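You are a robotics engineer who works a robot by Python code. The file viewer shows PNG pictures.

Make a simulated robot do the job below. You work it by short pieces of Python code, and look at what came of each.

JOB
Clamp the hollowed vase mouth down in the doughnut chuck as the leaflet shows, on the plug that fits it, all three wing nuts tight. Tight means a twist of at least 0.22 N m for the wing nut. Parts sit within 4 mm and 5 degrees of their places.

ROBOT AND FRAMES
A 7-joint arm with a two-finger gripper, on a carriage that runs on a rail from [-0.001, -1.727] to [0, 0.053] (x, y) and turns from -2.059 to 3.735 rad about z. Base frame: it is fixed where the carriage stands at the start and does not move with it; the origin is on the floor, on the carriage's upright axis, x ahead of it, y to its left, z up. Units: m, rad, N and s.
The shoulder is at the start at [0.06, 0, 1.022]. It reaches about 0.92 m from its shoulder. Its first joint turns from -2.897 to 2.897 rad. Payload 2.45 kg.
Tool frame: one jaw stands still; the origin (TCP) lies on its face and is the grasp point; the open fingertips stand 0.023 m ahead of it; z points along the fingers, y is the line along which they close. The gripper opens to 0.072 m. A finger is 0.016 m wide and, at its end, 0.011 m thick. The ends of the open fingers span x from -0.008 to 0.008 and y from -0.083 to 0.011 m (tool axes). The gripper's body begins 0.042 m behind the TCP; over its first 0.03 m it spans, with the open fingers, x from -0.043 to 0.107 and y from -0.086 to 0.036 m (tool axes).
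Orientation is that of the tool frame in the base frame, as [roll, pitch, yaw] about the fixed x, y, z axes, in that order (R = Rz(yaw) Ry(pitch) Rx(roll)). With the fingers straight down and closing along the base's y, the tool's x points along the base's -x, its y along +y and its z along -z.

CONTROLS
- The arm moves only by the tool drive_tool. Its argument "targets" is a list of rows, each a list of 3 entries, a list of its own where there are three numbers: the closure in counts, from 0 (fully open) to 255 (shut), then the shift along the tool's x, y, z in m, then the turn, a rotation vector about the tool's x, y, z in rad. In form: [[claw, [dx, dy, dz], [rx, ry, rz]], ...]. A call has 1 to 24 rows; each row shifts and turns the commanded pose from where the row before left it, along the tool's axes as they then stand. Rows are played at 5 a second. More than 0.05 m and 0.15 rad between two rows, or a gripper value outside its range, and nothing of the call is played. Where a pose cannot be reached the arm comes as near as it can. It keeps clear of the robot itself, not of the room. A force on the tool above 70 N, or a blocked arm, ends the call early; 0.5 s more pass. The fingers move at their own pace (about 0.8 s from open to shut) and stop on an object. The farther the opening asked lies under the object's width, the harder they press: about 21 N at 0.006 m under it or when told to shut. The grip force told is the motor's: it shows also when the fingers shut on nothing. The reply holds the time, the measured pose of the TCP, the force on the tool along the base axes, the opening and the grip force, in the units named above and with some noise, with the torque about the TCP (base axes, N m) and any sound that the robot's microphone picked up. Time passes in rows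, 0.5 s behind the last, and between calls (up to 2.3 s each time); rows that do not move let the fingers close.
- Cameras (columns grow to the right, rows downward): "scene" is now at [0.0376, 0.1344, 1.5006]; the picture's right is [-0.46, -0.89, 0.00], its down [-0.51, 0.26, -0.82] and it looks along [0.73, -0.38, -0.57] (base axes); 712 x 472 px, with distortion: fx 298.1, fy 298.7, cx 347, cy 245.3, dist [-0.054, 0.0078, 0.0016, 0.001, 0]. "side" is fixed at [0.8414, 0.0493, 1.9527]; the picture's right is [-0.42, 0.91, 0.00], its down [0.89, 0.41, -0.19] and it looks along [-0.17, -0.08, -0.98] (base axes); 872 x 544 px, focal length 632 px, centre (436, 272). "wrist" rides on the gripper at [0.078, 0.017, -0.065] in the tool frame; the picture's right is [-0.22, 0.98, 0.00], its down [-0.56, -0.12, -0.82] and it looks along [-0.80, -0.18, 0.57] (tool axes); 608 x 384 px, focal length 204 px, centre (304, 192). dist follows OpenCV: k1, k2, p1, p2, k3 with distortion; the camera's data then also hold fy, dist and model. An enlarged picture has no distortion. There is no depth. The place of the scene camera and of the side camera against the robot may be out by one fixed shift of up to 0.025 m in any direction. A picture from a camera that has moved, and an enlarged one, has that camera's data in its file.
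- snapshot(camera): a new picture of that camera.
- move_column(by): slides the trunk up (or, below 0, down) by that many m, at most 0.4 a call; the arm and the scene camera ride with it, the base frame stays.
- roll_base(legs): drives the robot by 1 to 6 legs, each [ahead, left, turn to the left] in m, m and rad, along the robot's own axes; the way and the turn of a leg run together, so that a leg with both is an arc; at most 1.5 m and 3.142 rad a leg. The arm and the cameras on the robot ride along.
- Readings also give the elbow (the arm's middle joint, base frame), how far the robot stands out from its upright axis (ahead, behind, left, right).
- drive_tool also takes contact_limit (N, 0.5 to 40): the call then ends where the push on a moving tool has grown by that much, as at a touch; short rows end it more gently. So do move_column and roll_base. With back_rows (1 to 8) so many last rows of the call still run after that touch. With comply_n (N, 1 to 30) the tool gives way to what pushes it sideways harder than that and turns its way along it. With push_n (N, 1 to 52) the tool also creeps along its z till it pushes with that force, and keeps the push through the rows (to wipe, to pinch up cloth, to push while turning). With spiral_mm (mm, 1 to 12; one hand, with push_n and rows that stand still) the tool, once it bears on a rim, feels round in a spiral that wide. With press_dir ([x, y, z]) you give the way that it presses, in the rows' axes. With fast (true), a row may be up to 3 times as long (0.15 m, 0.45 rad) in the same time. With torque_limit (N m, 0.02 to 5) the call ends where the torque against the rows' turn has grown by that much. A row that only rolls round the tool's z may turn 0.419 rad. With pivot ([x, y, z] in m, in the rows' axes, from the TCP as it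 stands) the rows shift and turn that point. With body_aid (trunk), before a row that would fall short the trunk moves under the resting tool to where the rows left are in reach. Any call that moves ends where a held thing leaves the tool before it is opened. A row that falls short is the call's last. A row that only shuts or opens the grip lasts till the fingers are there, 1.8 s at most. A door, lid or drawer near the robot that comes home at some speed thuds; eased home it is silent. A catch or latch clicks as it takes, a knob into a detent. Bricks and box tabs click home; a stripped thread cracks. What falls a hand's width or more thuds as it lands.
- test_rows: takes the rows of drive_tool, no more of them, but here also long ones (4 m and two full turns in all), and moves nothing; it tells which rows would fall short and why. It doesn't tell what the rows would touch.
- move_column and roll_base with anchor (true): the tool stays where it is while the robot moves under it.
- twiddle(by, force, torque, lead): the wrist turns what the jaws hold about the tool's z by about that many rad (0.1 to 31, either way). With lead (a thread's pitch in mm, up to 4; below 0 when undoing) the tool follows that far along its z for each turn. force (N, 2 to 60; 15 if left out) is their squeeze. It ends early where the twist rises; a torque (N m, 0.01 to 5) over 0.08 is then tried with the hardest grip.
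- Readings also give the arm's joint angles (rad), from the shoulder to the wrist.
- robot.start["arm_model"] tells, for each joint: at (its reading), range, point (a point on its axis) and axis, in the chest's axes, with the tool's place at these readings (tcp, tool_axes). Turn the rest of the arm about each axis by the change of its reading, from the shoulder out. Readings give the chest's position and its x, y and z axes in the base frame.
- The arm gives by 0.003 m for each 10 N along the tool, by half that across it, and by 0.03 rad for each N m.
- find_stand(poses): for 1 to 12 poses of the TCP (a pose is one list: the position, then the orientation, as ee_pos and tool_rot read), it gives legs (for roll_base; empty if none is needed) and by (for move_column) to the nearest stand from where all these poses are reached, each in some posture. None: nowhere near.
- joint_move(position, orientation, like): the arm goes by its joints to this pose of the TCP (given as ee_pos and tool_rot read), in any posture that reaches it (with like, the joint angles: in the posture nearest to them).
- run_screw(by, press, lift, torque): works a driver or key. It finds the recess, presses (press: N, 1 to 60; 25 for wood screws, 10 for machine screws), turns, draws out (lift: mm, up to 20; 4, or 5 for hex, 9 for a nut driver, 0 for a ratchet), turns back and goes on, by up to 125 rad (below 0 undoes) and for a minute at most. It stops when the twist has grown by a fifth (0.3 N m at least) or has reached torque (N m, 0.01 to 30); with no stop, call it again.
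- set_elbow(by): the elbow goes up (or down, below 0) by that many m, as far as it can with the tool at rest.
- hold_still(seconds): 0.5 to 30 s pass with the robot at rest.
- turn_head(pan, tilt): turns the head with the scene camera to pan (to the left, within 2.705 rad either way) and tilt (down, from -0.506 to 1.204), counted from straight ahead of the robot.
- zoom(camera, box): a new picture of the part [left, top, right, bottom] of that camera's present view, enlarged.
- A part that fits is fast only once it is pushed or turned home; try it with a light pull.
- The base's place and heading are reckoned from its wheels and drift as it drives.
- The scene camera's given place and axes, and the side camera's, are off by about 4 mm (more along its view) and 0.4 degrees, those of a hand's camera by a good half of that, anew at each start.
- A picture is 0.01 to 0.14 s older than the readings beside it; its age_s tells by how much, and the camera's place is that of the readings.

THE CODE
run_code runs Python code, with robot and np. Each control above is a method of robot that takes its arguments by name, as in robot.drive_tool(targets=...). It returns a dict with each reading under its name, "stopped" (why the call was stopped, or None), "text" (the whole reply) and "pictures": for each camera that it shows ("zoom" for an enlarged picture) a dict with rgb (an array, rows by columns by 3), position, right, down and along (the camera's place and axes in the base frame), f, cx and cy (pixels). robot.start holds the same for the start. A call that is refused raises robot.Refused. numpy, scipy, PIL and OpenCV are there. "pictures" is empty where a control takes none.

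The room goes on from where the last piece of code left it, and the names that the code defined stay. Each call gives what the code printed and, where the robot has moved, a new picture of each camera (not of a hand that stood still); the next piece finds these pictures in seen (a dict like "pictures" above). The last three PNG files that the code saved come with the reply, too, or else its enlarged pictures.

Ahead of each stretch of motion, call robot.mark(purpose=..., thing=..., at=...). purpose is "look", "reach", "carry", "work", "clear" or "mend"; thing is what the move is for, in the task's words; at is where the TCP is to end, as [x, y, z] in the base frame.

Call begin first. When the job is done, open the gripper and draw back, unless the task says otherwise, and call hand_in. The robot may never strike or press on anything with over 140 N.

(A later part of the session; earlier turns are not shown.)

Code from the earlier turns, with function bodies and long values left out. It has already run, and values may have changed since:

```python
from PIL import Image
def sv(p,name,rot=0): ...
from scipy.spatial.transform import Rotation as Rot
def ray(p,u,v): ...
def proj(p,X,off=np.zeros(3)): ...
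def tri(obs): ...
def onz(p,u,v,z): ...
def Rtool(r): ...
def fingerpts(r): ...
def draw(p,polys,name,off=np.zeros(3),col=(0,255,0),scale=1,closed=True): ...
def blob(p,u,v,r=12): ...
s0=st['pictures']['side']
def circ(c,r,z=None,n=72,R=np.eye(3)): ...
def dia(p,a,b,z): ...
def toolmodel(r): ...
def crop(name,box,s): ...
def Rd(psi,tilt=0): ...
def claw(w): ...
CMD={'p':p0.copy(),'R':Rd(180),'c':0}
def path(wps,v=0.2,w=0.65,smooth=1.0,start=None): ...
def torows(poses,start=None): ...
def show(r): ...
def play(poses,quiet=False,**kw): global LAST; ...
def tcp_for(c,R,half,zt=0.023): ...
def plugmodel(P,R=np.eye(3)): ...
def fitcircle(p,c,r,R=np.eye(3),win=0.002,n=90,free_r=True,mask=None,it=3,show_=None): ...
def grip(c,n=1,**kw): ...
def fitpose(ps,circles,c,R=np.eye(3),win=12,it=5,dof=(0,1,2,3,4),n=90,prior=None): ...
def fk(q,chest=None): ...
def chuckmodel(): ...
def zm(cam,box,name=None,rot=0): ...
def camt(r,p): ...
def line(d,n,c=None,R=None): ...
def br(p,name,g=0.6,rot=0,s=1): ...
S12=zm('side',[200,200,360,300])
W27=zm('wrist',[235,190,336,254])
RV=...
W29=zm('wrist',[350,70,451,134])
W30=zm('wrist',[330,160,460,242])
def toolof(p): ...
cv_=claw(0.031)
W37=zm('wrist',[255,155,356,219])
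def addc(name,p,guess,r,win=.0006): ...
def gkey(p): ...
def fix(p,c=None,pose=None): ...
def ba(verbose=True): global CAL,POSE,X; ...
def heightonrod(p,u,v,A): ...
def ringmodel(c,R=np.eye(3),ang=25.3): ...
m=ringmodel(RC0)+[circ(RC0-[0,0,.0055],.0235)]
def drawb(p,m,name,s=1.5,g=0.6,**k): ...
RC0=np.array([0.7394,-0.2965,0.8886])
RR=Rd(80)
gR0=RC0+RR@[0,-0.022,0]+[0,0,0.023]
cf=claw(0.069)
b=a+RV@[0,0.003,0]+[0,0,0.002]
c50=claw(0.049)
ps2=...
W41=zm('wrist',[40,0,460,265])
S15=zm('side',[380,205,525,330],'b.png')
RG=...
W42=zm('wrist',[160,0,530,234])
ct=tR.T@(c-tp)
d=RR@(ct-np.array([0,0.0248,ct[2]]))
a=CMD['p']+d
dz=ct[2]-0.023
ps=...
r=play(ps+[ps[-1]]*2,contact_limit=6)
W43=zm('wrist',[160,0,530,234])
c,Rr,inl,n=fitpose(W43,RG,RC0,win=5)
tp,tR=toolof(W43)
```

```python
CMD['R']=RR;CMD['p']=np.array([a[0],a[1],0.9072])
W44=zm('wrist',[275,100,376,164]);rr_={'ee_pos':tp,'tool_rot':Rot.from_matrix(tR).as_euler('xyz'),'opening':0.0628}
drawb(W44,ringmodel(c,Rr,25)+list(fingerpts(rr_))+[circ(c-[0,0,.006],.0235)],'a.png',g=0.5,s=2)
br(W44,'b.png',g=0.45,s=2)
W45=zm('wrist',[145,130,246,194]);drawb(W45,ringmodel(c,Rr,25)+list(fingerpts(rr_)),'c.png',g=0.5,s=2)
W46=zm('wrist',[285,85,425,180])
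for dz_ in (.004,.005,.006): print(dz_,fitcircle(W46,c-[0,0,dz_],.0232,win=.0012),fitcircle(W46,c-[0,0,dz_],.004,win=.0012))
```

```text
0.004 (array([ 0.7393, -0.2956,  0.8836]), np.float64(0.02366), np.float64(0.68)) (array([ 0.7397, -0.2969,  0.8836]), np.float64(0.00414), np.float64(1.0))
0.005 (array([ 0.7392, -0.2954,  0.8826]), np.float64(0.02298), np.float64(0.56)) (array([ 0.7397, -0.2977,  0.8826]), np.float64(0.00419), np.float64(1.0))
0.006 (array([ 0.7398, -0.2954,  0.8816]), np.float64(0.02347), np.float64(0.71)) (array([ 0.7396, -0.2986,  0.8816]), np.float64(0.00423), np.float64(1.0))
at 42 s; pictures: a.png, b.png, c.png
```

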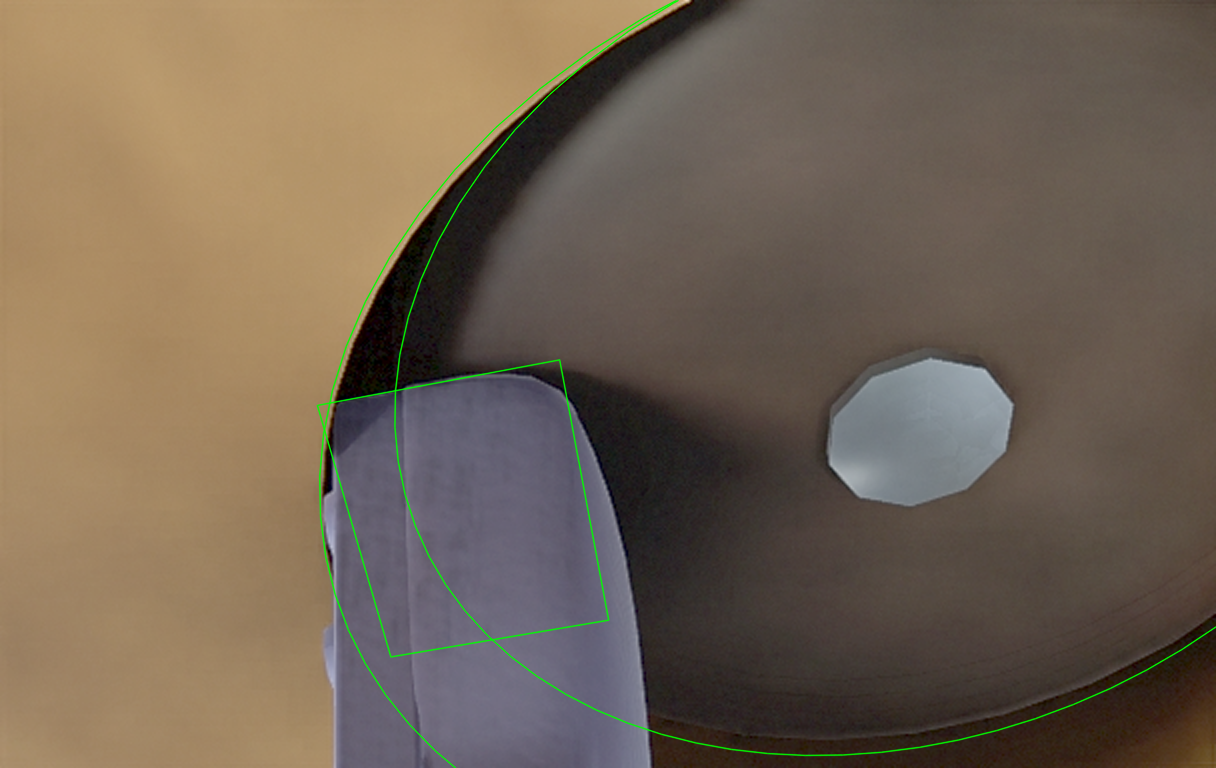

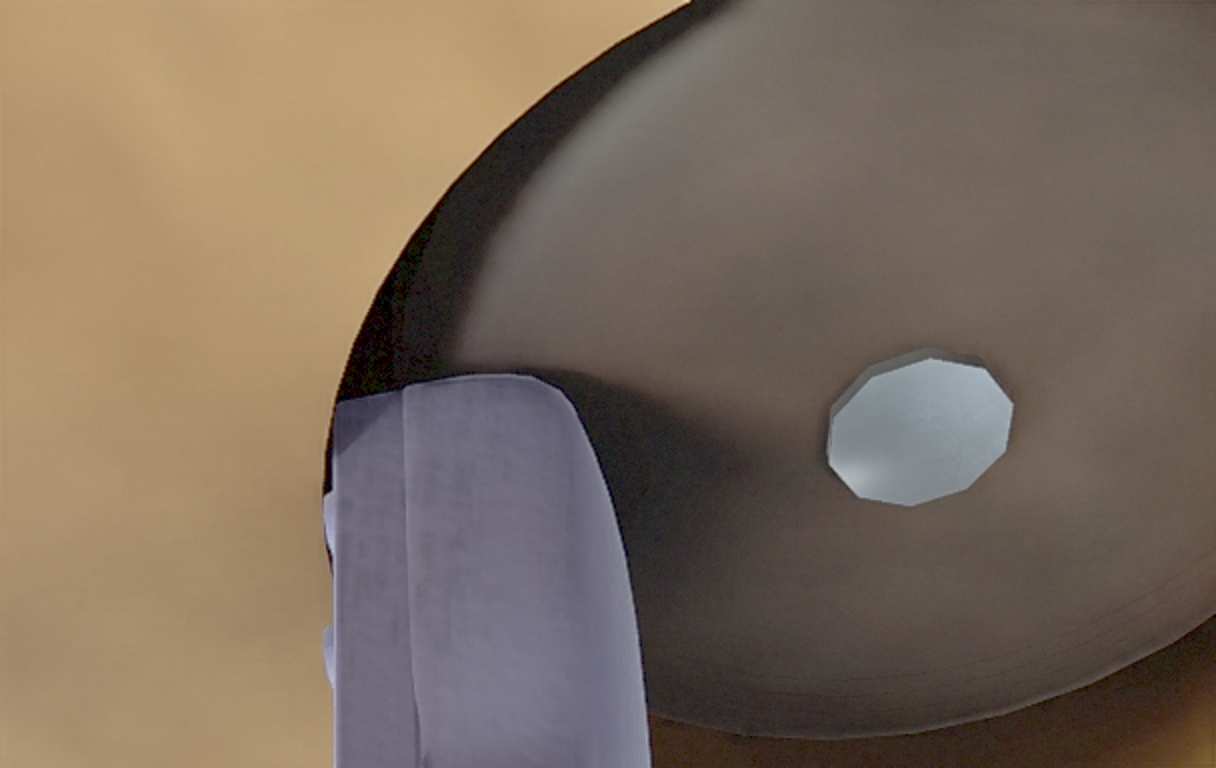

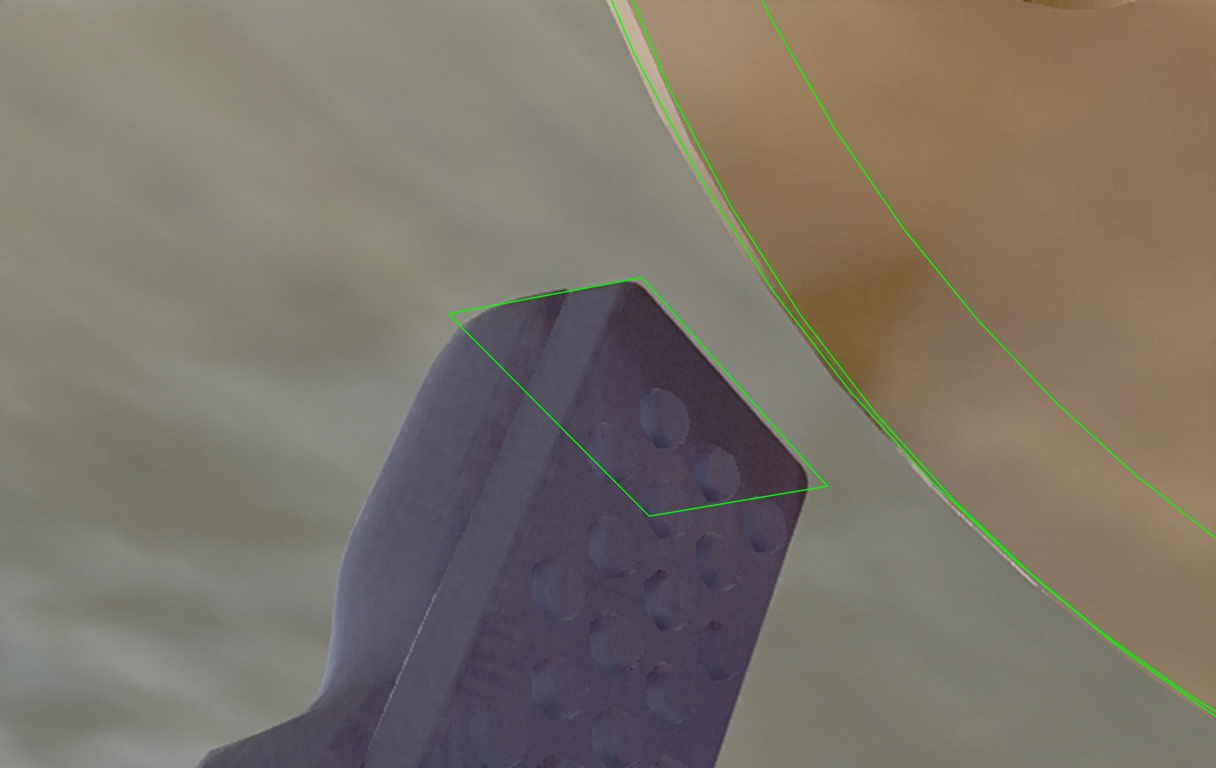

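```python
RR2=RR@Rot.from_euler('x',-1.5,degrees=True).as_matrix()
piv=np.array([0,0.002,0.023])
g=CMD['p']+RR@piv-RR2@piv+[0,0,-0.0013];cr=claw(0.046)
r=play([(g,RR2,claw(.063)),(g,RR2,cr),(g,RR2,cr)])
def ringpose(guess,Rg,name=None):
    W=zm('wrist',[160,0,560,252]);tp,tR=toolof(W)
    c,Rr,inl,n=fitpose(W,RG,tp+tR@guess,tR@Rg,win=6)
    print('ring',c,np.degrees(Rot.from_matrix(Rr).as_rotvec()),inl,n,'in tool',tR.T@(c-tp),tR.T@Rr[:,2])
    if name: drawb(W,ringmodel(c,Rr,25),name,g=0.7)
    return c,Rr,tR.T@(c-tp),tR.T@Rr
c,Rr,ring_t,ring_R=ringpose(np.array([0,.026,.0195]),RR2.T)
robot.mark(purpose='carry',thing='doughnut ring',at=[0.638,-0.002,1.068])
if 0.052<r['opening']<0.059:
    r=play([(g+[0,0,z],RR2,cr) for z in (0.002,0.005,0.008)])
    c,Rr,ring_t,ring_R=ringpose(ring_t,ring_R,'a.png')
```

```text
t 43.3 stop None pos [0.7111, -0.2918, 0.9077] err mm [0.3 0.8 1.9] rot err [ 0.    -0.005 -0.002] F [0.5, -0.2, 2.5] T [0.02, 0.07, 0.01] open 0.055 18.0 q [0.325, 1.276, -0.311, 0.745, -0.037, 1.33, 0.815]
   > mean force: [-0.04, 0.07, 2.21]
   > joints allow a turn about the tool's z of: [2.443, -4.189]
ring [ 0.7384 -0.2974  0.8884] [-0.2102  0.071  -0.0343] 0.92 385 in tool [0.0002 0.0263 0.0199] [ 0.0053  0.0284 -0.9996]
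t 44.4 stop None pos [0.711, -0.2922, 0.912] err mm [ 0.2  0.4 -1.8] rot err [ 0.    -0.005 -0.002] F [1.0, 0.2, -2.1] T [0.0, -0.01, 0.0] open 0.055 18.7 q [0.323, 1.271, -0.312, 0.74, -0.042, 1.344, 0.813]
   > joints allow a turn about the tool's z of: [2.443, -4.189]
ring [ 0.7393 -0.2964  0.8928] [-0.1338  0.2202 -0.0022] 0.91 385 in tool [0.0002 0.0263 0.0199] [ 0.0054  0.029  -0.9996]
at 44 s; pictures: scene, wrist, side, a.png
```

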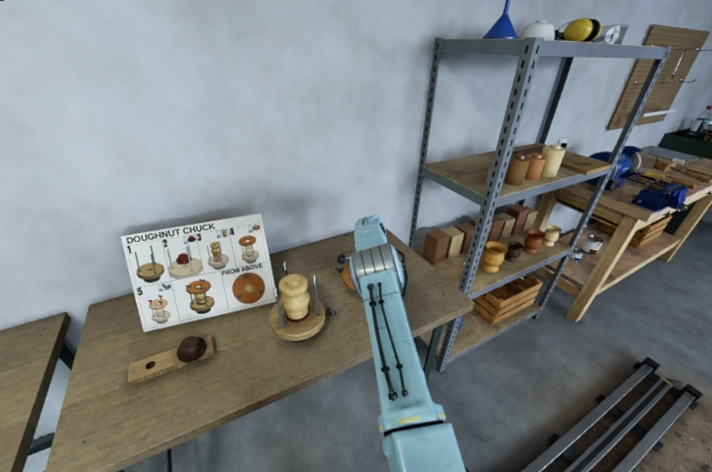

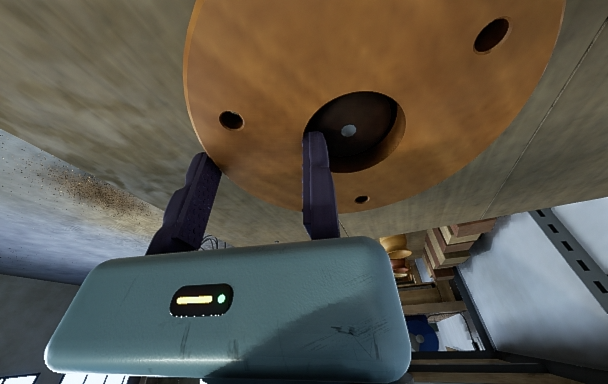

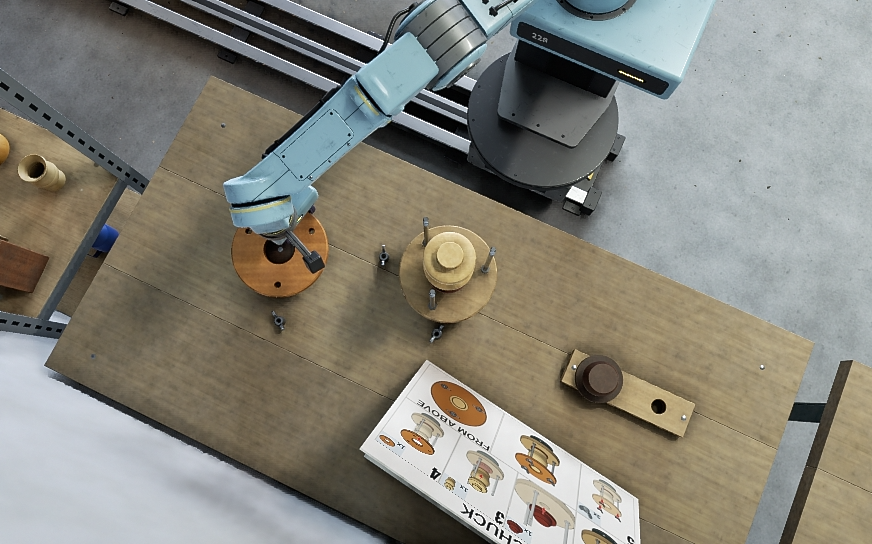

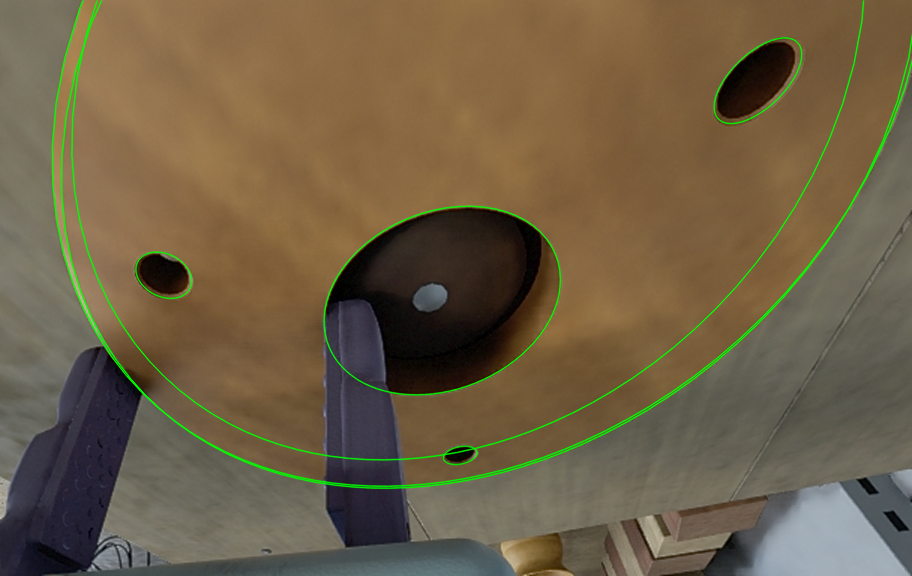

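```python
def Rz(d): return Rot.from_euler('z',d,degrees=True).as_matrix()
RR3=Rz(-24.9)@RR2;H=X['H'].copy()
hov=np.array([H[0],H[1],1.0574+0.014+0.005])-RR3@ring_t
a=CMD['p'].copy()
ps=path([(a+[0,0,0.018],RR2,cr,0.06),(np.array([0.675,-0.225,1.07]),Rz(-10)@RR2,cr),(np.array([0.66,-0.16,1.118]),Rz(-16)@RR2,cr),(hov+[0,0,0.02],RR3,cr,0.13),(hov,RR3,cr,0.03)],v=0.16)
print(len(ps),hov)
r=play(ps)
c,Rr,ring_t,ring_R=ringpose(ring_t,ring_R,'a.png')
S16=zm('side',[375,195,535,335]);drawb(S16,ringmodel(c,Rr,25)+[circ(X[k],.003) for k in 'ABC'],'b.png',g=0.8)
RGs=[((0,0,0),.080,None)]+[((.062*np.cos(a),.062*np.sin(a),-.0004),.005,None) for a in np.radians([25,265])]
print(fitpose(S16,RGs,c,Rr,win=4,dof=(0,1,5)))
```

```text
22 [ 0.6369 -0.0014  1.0956]
t 48.9 stop None pos [0.6375, -0.0005, 1.0943] err mm [ 0.6  0.9 -1.3] rot err [-0.004 -0.001 -0.004] F [0.2, 0.8, -2.0] T [0.03, 0.07, -0.01] open 0.055 18.8 q [-0.318, 0.695, -0.517, 1.454, 0.002, 1.25, 1.576]
   > joints allow a turn about the tool's z of: [2.967, -5.236]
ring [ 0.6607 -0.0153  1.0744] [ -0.3322   0.4323 -25.1343] 0.91 381 in tool [0.0002 0.0264 0.0199] [ 0.0051  0.0315 -0.9995]
(array([ 0.6611, -0.0153,  1.0744]), array([[ 0.9066,  0.4219,  0.0085],
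       [-0.4219,  0.9066,  0.004 ],
       [-0.0061, -0.0072,  1.    ]]), 0.84, 264)
at 49 s; pictures: scene, wrist, side, a.png, b.png
```

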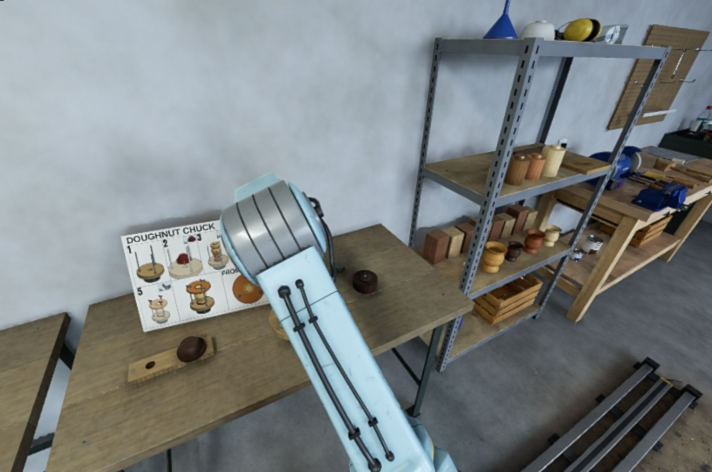

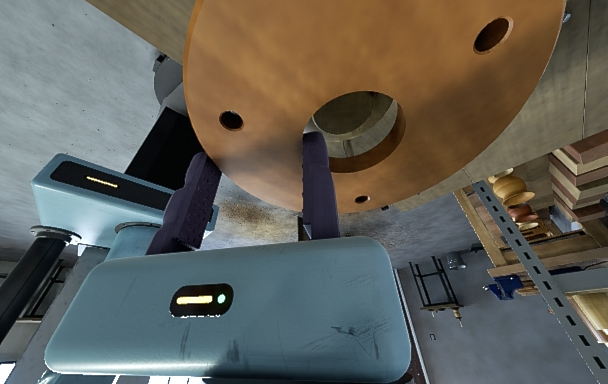

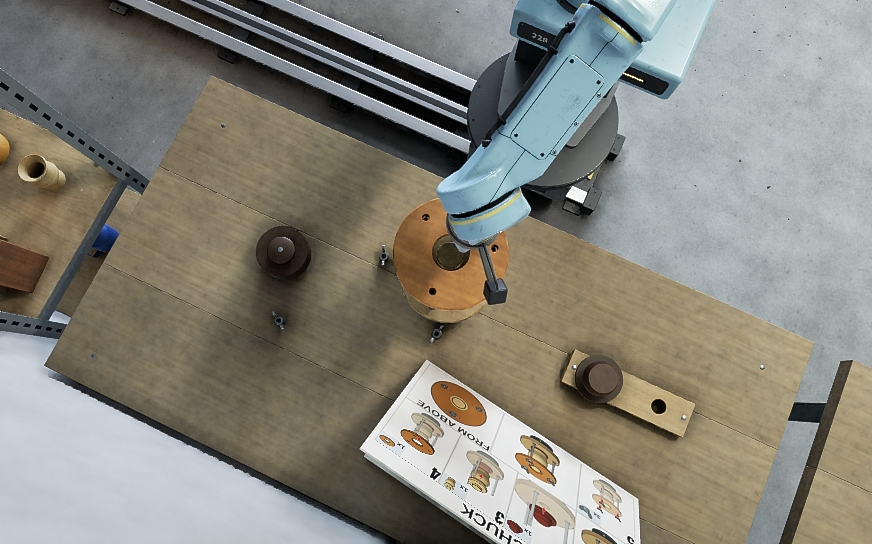

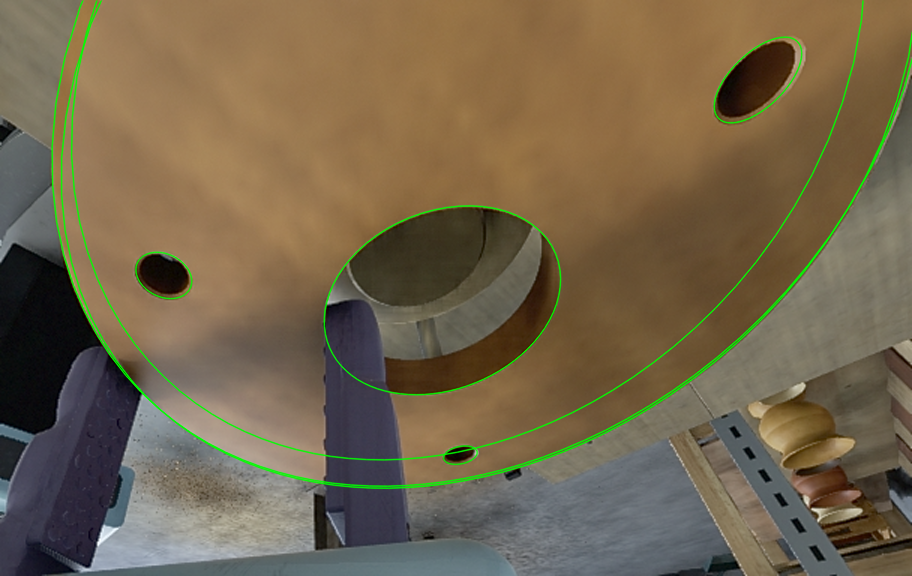

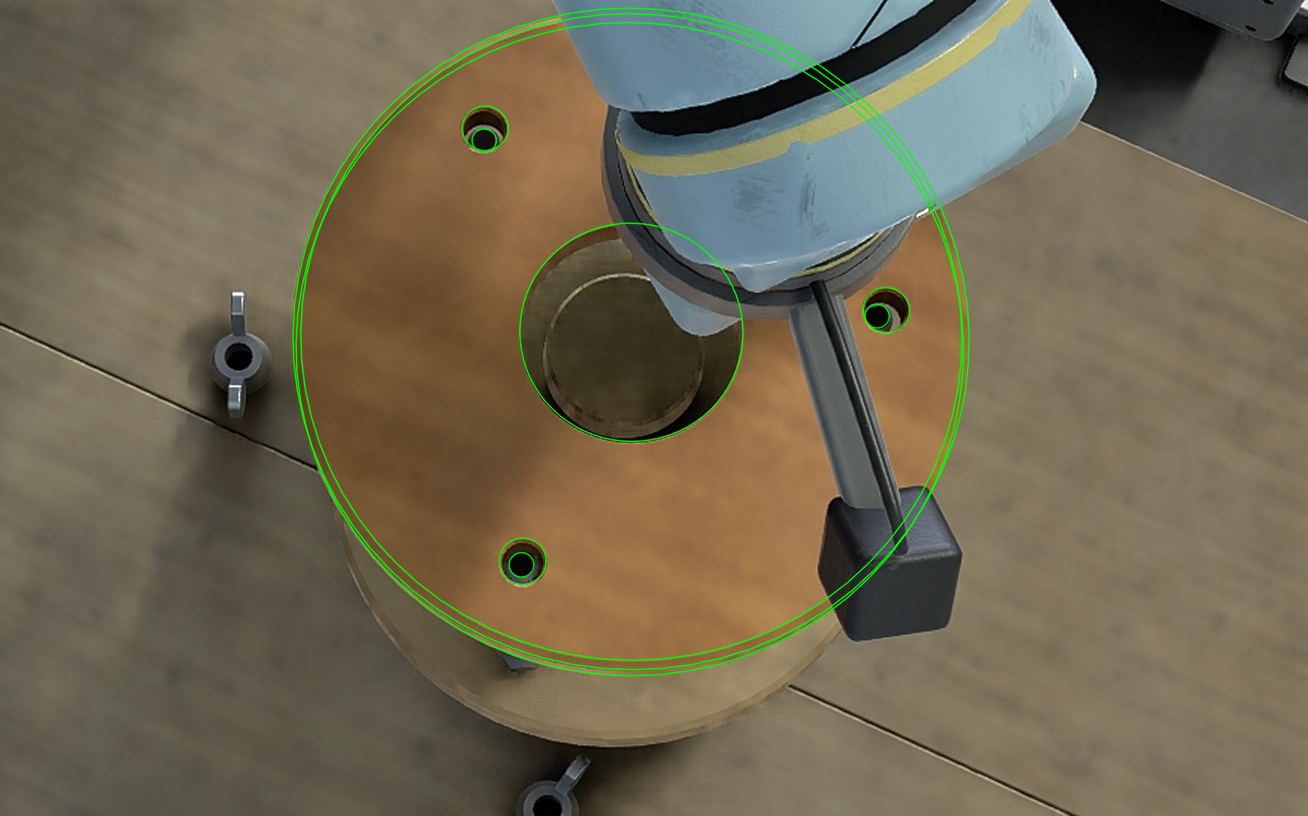

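```python
a=CMD['p']+[-0.0020,-0.0013,0]
ps=[(a+[0,0,-z],RR3,cr) for z in (0.0005,0.002,0.004,0.0065,0.010,0.014,0.018,0.022,0.025,0.0275,0.0295,0.031,0.0325)]
r=play(ps,contact_limit=4)
c,Rr,ring_t,ring_R=ringpose(ring_t,ring_R,'a.png')
```

```text
t 51.7 stop stopped in row 12: the force on the tool changed by as much as was asked; the commanded pose now lies on the row's line, as far along as the tool got pos [0.6349, -0.0009, 1.0676] err mm [0.  1.8 4.5] rot err [-0.004 -0.001 -0.004] F [-0.3, -0.1, -1.9] T [0.04, 0.06, -0.02] open 0.055 18.2 q [-0.312, 0.717, -0.508, 1.499, 0.047, 1.171, 1.581]
   > joints allow a turn about the tool's z of: [2.967, -5.236]
   > stopped in row 12: the force on the tool changed by as much as was asked; the commanded pose now lies on the row's line, as far along as the tool got
ring [ 0.6592 -0.0182  1.0475] [ -0.2725   0.6601 -24.9933] 0.67 381 in tool [0.0001 0.0265 0.0201] [ 0.0066  0.0375 -0.9993]
at 52 s; pictures: scene, wrist, side, a.png
```

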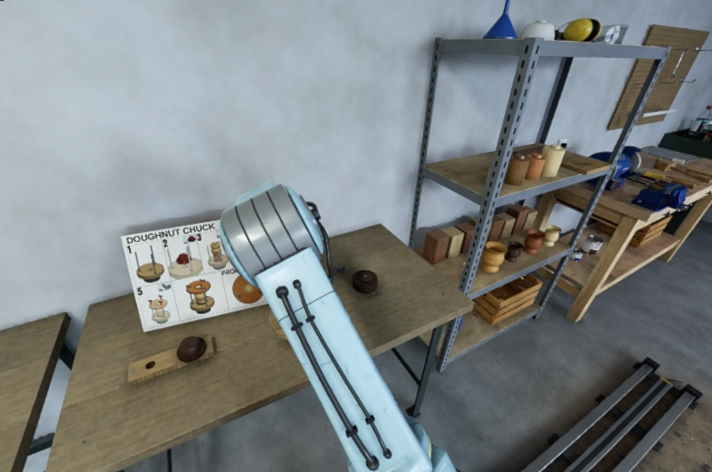

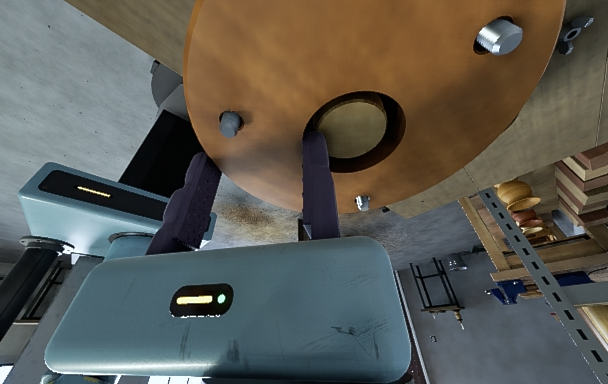

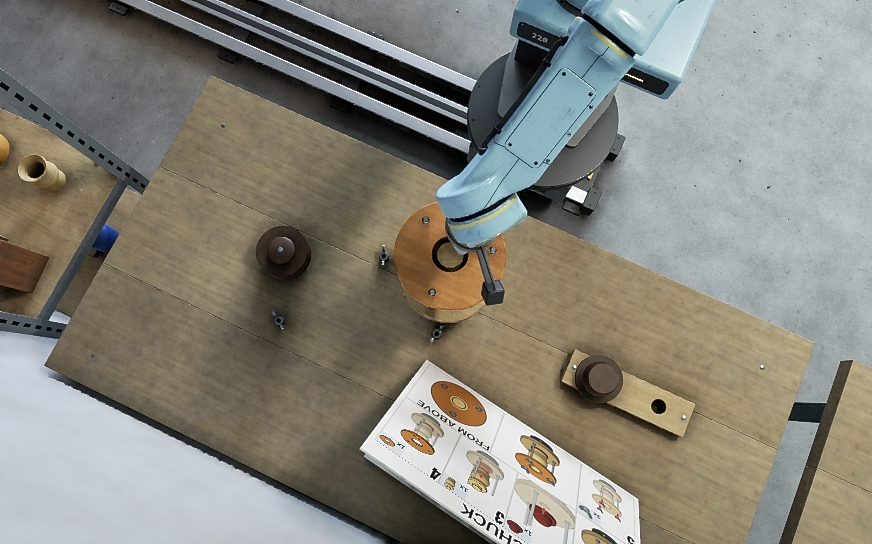

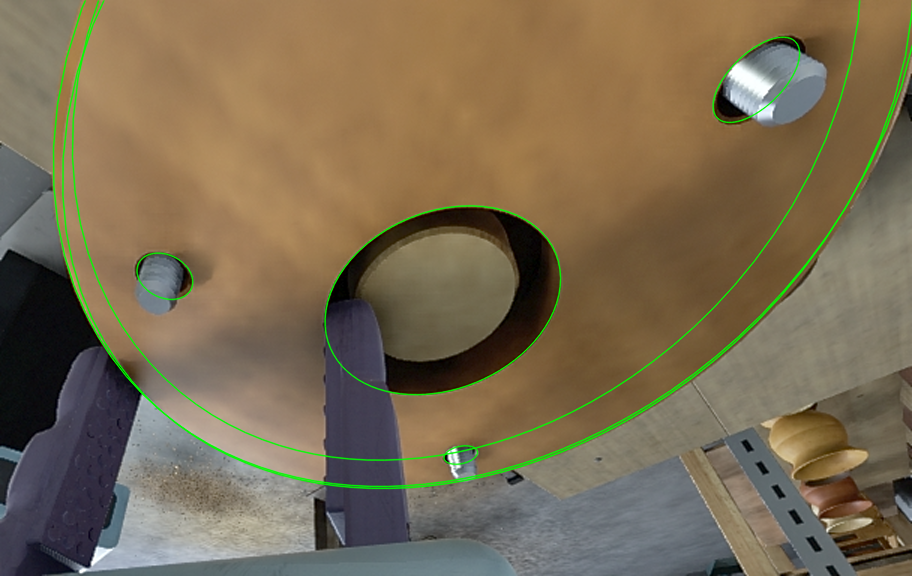

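```python
CMD['R']=RR3;CMD['p']=np.array([a[0],a[1],1.0676])
def zat(cam,Q,ref,w):
    u,v=proj(fix(ref),Q)[0];Hh,Ww=ref['rgb'].shape[:2];h=w*Hh/Ww
    u=np.clip(u,w/2,Ww-w/2);v=np.clip(v,h/2,Hh-h/2)
    return zm(cam,[u-w/2,v-h/2,u+w/2,v+h/2])
N={k:zat('side',X[k],s0,72) for k in ('n1','n2','n3')}
im=np.concatenate([(255*(N[k]['rgb'][72:472,236:636]/255.)**0.6).astype(np.uint8) for k in N],1);Image.fromarray(im).save('a.png')
def onplane(p,u,v,Q,nrm):
    o,d=ray(fix(p),u,v);return o+d*((Q-o)@nrm)/(d@nrm)
th=np.radians(23.5);e1=np.array([np.cos(th),np.sin(th),0]);e2=np.array([-e1[1],e1[0],0])
n1c=onz(fix(W29),341.5/1.5,411/1.5,X['n1'][2])
for u,v in ((262,377),(222,392),(200,437),(222,470),(240,468),(276,457),(293,410),(395,392),(445,427),(490,423),(501,413),(500,392)):
    Q=onplane(W29,u/1.5,v/1.5,n1c+0.002*e2,e2)-n1c;print(round(Q@e1*1000,1),round(Q[2]*1000+12,1),end=' | ')
print();print(fitcircle(W29,n1c,.0072,win=.0005),fitcircle(W29,n1c-[0,0,.012],.0095,win=.001,mask=lambda a:(a>90)&(a<200)))
```

```text
-9.1 4.1 | -14.8 5.8 | -19.6 14.7 | -18.2 22.4 | -15.9 22.7 | -11.0 21.7 | -6.7 12.5 | 6.6 12.6 | 10.7 21.7 | 16.1 22.5 | 17.9 20.9 | 19.0 16.6 | 
(array([ 0.6693, -0.1359,  0.8517]), np.float64(0.00719), np.float64(0.89)) (array([ 0.6694, -0.136 ,  0.8397]), np.float64(0.00961), np.float64(0.81))
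at 52 s; pictures: a.png
```

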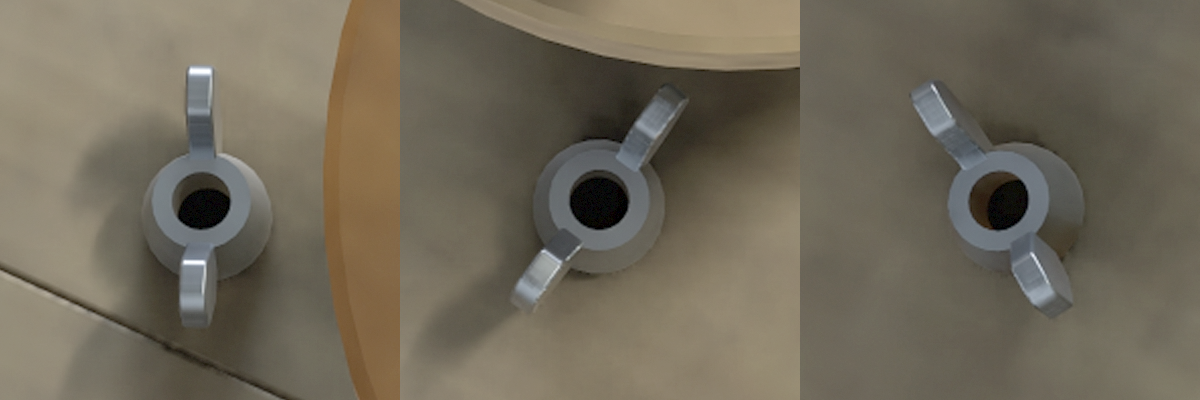

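```python
TH={}
for k,(A_,B_) in {'n1':((201,70),(196,322)),'n2':((277,90),(122,305)),'n3':((125,88),(258,310))}.items():
    A_=onz(fix(N[k]),A_[0]+236,A_[1]+72,.858);B_=onz(fix(N[k]),B_[0]+236,B_[1]+72,.858)
    TH[k]=np.degrees(np.arctan2(*(B_-A_)[1::-1]));print(k,TH[k],(A_+B_)/2,fitcircle(N[k],X[k],.0072,win=.0006))
WING=np.array([(9,4),(14.8,5.8),(19.4,14.7),(18,21.5),(16,22.6),(10.8,21.7),(6.7,12.5)])/1000
def nutmodel(c,R):
    """c: centre of hub top; R: nut axes, x along wings"""
    L=[circ(c,.0072,R=R),circ(c,.00425,R=R),circ(c-R[:,2]*.012,.0096,R=R)]
    for s in(1,-1):
        for y in(.002,-.002): L.append(c+np.c_[s*WING[:,0],np.full(7,y),WING[:,1]-.012]@R.T)
    return L
ZT=0.8397
def nutgrasp(k,psi,tilt,gap,zt=0.015):
    R=Rd(psi,tilt);return tcp_for([X[k][0],X[k][1],ZT+0.016],R,0.0192+gap,zt),R
psi1=TH['n1']+270
g1,R1=nutgrasp('n1',psi1,18,0.005)
def limb(psi,tilt,p,c,v=None): return (np.array(p,float),Rd(psi,tilt),c)+((v,) if v else ())
cn=claw(0.050);b=CMD['p']+RR3@[0,0.002,0]+[0,0,0.002];c62=claw(0.063)
rel=[(CMD['p'].copy(),RR3,c62),(b,RR3,c62)]
pre1=g1-R1[:,2]*0.03
wps=[(b+[0,0,0.035],RR3,c62,0.12),limb(130,0,[0.655,-0.09,1.112],cn),limb(215,6,[0.672,-0.17,1.10],cn),(g1-R1[:,2]*0.18,R1,cn),(g1-R1[:,2]*0.045,R1,cn,0.13),(pre1,R1,cn,0.04)]
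ps=path(wps,v=0.15,w=1.3,start={'p':b,'R':RR3,'c':c62})
print(len(ps),g1,g1-R1[:,2]*0.18)
print(robot.test_rows(targets=torows(ps[1::2]))['text'])
for p_,R_,_ in ps[::2]: print(p_,round(np.degrees(np.arctan2(R_[1,0],R_[0,0]))),'cam corner',p_+R_@[.107,.017,-.042],'tips',p_+R_@[0,-.06,.023])
```

```text
n1 24.70228521544531 [ 0.6701 -0.1355  0.858 ] (array([ 0.6695, -0.1359,  0.8517]), np.float64(0.00724), np.float64(0.8))
n2 -10.889386288492673 [0.7548 0.0072 0.858 ] (array([0.7546, 0.007 , 0.8517]), np.float64(0.00718), np.float64(0.9))
n3 57.68894982710747 [ 0.8496 -0.2503  0.858 ] (array([ 0.8494, -0.2509,  0.8517]), np.float64(0.0072), np.float64(0.93))
28 [ 0.6494 -0.1504  0.87  ] [ 0.6726 -0.2009  1.0412]
every row is in reach
[ 0.6365 -0.0039  1.0716] 55 cam corner [0.7108 0.0748 1.114 ] tips [0.5878 0.0301 1.047 ]
[ 0.6375 -0.0085  1.0987] 59 cam corner [0.7061 0.0752 1.141 ] tips [0.5865 0.0219 1.0742]
[ 0.6438 -0.0378  1.1075] 85 cam corner [0.6701 0.0673 1.1494] tips [ 0.5844 -0.0324  1.0836]
[ 0.6511 -0.0717  1.1104] 114 cam corner [0.6227 0.033  1.1522] tips [ 0.5964 -0.0962  1.0871]
[ 0.6577 -0.1026  1.11  ] 143 cam corner [ 0.581  -0.0253  1.1506] tips [ 0.6224 -0.1509  1.0864]
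[ 0.6636 -0.1304  1.1059] 173 cam corner [ 0.5574 -0.1007  1.1426] tips [ 0.6574 -0.1896  1.0818]
[ 0.6694 -0.1578  1.1016] -158 cam corner [ 0.5609 -0.1843  1.1339] tips [ 0.694  -0.2123  1.078 ]
[ 0.6721 -0.1764  1.0878] -129 cam corner [ 0.5896 -0.2538  1.1143] tips [ 0.7207 -0.2108  1.0635]
[ 0.6724 -0.1877  1.0663] -100 cam corner [ 0.6379 -0.2973  1.0838] tips [ 0.7315 -0.1922  1.0416]
[ 0.6721 -0.1973  1.0429] -72 cam corner [ 0.6913 -0.3115  1.0517] tips [ 0.7269 -0.1725  1.0202]
[ 0.6671 -0.1889  1.0004] -65 cam corner [ 0.6996 -0.3002  1.0073] tips [ 0.7186 -0.1573  0.9785]
[ 0.6605 -0.1744  0.9515] -65 cam corner [ 0.693  -0.2858  0.9584] tips [ 0.712  -0.1429  0.9296]
[ 0.655  -0.1626  0.9115] -65 cam corner [ 0.6875 -0.274   0.9184] tips [ 0.7066 -0.1311  0.8896]
[ 0.6533 -0.159   0.8991] -65 cam corner [ 0.6859 -0.2703  0.906 ] tips [ 0.7049 -0.1274  0.8772]
at 52 s; pictures: scene, wrist, side
```

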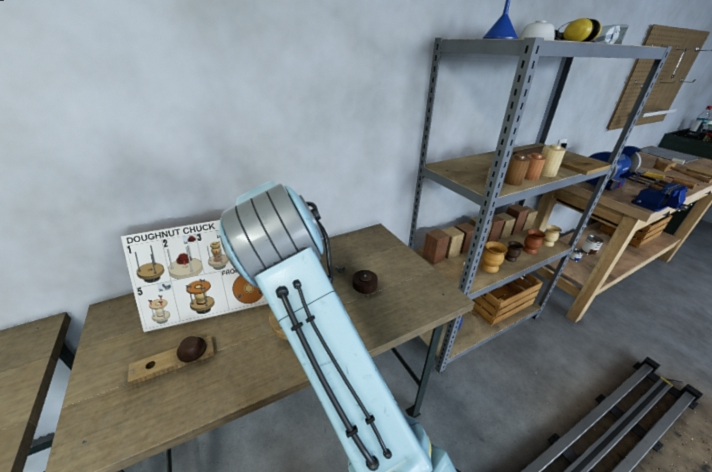

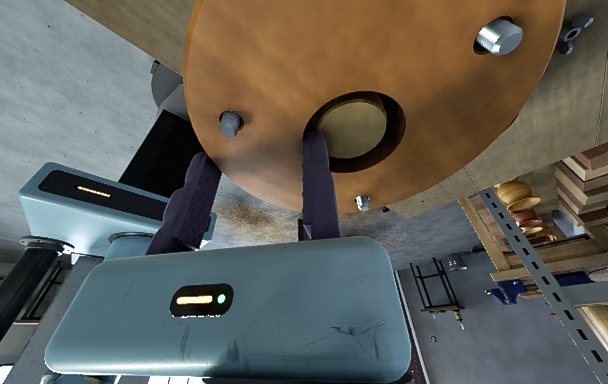

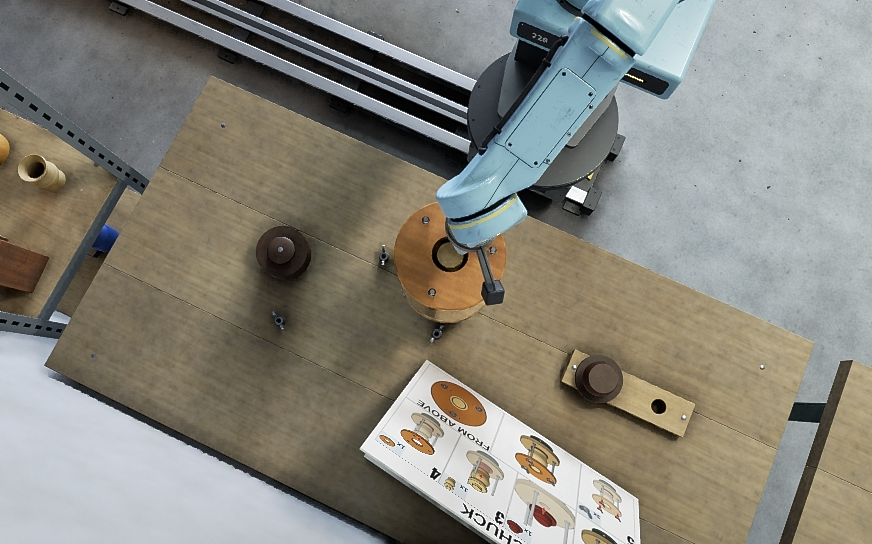

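```python
robot.mark(purpose='clear',thing='doughnut ring',at=[0.637,-0.004,1.105])
r=play(rel+[(b+[0,0,0.012],RR3,c62),(b+[0,0,0.024],RR3,c62)])
W47=zm('wrist',[160,0,560,252]);RGw=[((0,0,0),.0269,None),((0,0,-.002),.082,(190,60)),((0,0,-.002),.082,(330,30))]
print(fitpose(W47,RGw,[H[0],H[1],1.0455],Rz(-25),win=6))
robot.mark(purpose='reach',thing='first wing nut',at=[round(float(a),4) for a in g1])
wps=[limb(62,0,b+[0.002,-0.008,0.036],c62),limb(130,0,[0.655,-0.09,1.112],cn),limb(215,6,[0.672,-0.17,1.10],cn),(g1-R1[:,2]*0.17,R1,cn),(g1-R1[:,2]*0.14,R1,cn)]
ps=path(wps,v=0.15,w=1.3);print(len(ps))
if not r['stopped']: r=play(ps,fast=True)
print(r['elbow'])
```

```text
t 53.2 stop None pos [0.6354, -0.0044, 1.0926] err mm [-1.1 -0.5 -1.1] rot err [-0.004 -0.001 -0.004] F [-1.0, 1.0, -0.3] T [0.03, 0.0, -0.04] open 0.0628 0.1 q [-0.312, 0.691, -0.518, 1.463, 0.005, 1.243, 1.569]
   > joints allow a turn about the tool's z of: [2.967, -5.236]
(array([ 0.6578, -0.017 ,  1.0447]), array([[ 0.9063,  0.4226, -0.    ],
       [-0.4226,  0.9063, -0.0022],
       [-0.0009,  0.002 ,  1.    ]]), 0.95, 130)
21
t 57.8 stop None pos [0.6666, -0.1902, 1.0041] err mm [-0.9 -0.5  1. ] rot err [ 0.002 -0.005 -0.003] F [-0.4, 0.4, -0.1] T [-0.01, 0.0, 0.01] open 0.0491 0.1 q [0.583, 1.072, 0.527, 1.0, -0.702, 1.613, -2.674]
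   > joints allow a turn about the tool's z of: [6.283, -0.349]
[0.3804, -0.1883, 1.2699]
at 58 s; pictures: scene, wrist, side, 130_zoom.png
```

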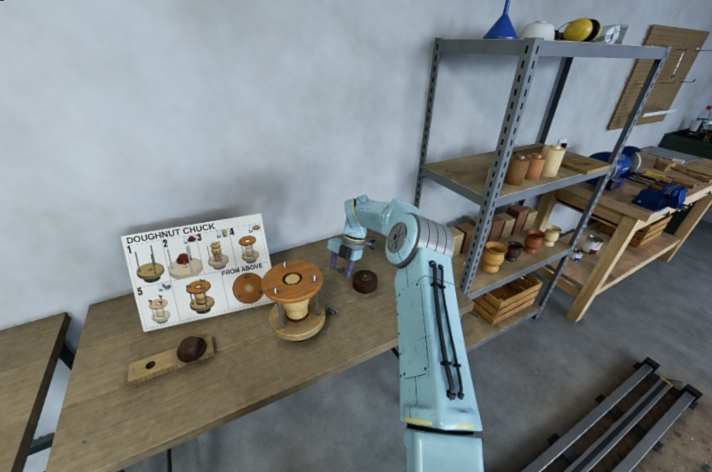

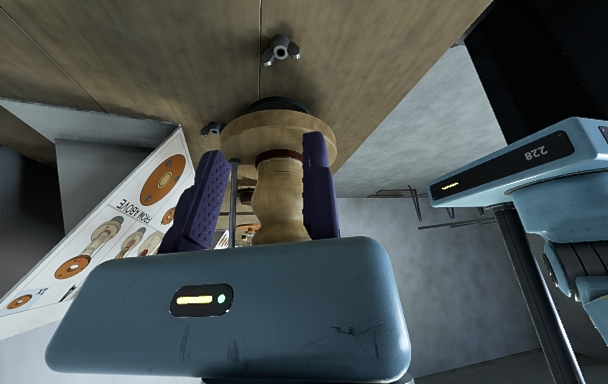

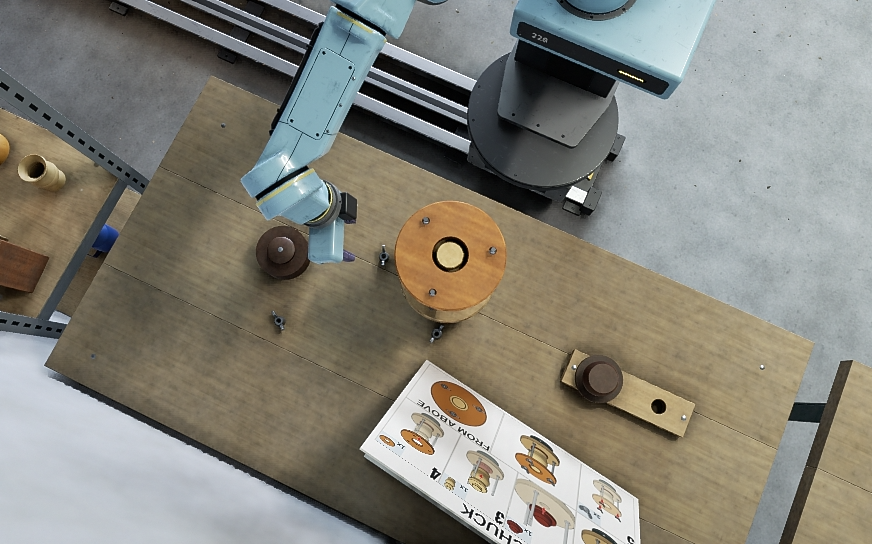

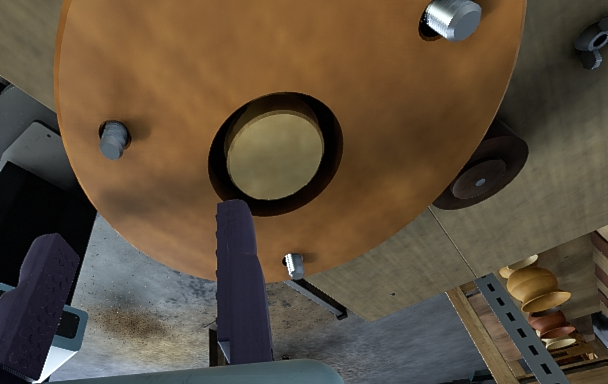

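```python
S17=zm('side',[375,190,535,320]);C12=zm('scene',[235,250,354,329])
ring0=fitpose([S17,C12],[((0,0,0),.0269,None),((0,0,0),.080,None)],[H[0],H[1],1.045],np.eye(3),win=2.5);print(ring0)
def wristref():
    p=robot.snapshot(camera='wrist')['pictures']['wrist'];p['cam']='wrist';return p
NC=[((0,0,0),.0072,None),((0,0,0),.00425,None)]
def seenut(guess,th,name=None,dof=(0,1),w=101,R=None,win=12):
    W=zat('wrist',guess,wristref(),w);tp,tR=toolof(W)
    R=Rz(th) if R is None else R
    v=R.T@(W['position']-guess);az=np.degrees(np.arctan2(v[1],v[0]))
    best=None
    for dx,dy in ((0,0),(.0015,0),(-.0015,0),(0,.0015),(0,-.0015)):
        o=fitpose(W,NC+[((0,0,-.012),.0096,(az,60))],np.array(guess)+[dx,dy,0],R,win=win,dof=dof,it=6)
        if best is None or o[2]*o[3]>best[2]*best[3]: best=o
    c,R,inl,n=best
    print('nut',c,'axis',R[:,2],inl,n,'in tool',tR.T@(c-tp))
    if name: drawb(W,nutmodel(c,R),name,g=0.7)
    return c,R,tp,tR,W,inl
c,_,tp,tR,W,inl=seenut(X['n1'],TH['n1'])
if np.linalg.norm(c-X['n1'])<0.003 and inl>.5:
    r=play(path([(g1-R1[:,2]*0.03,R1,cn,0.12),(g1,R1,cn,0.045)]))
    c,_,tp,tR,W,inl=seenut(X['n1'],TH['n1'],'a.png',dof=(0,1,2))
```

```text
(array([ 0.6581, -0.0167,  1.0452]), array([[ 1.    , -0.    ,  0.0006],
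       [ 0.    ,  1.    , -0.0012],
       [-0.0006,  0.0012,  1.    ]]), 0.96, 360)
nut [ 0.6683 -0.1352  0.8517] axis [0. 0. 1.] 0.94 210 in tool [ 0.0002 -0.0223  0.1601]
t 60.3 stop None pos [0.6497, -0.1489, 0.868] err mm [ 0.3  1.5 -2. ] rot err [-0.001 -0.004 -0.001] F [-1.1, -0.7, 0.0] T [0.01, -0.01, 0.0] open 0.0491 0.1 q [0.572, 1.199, 0.524, 1.203, -0.63, 1.216, -2.468]
   > joints allow a turn about the tool's z of: [6.283, -0.698]
nut [ 0.6688 -0.1341  0.8512] axis [0. 0. 1.] 0.91 206 in tool [ 0.0008 -0.0226  0.0186]
at 60 s; pictures: scene, wrist, side, a.png
```

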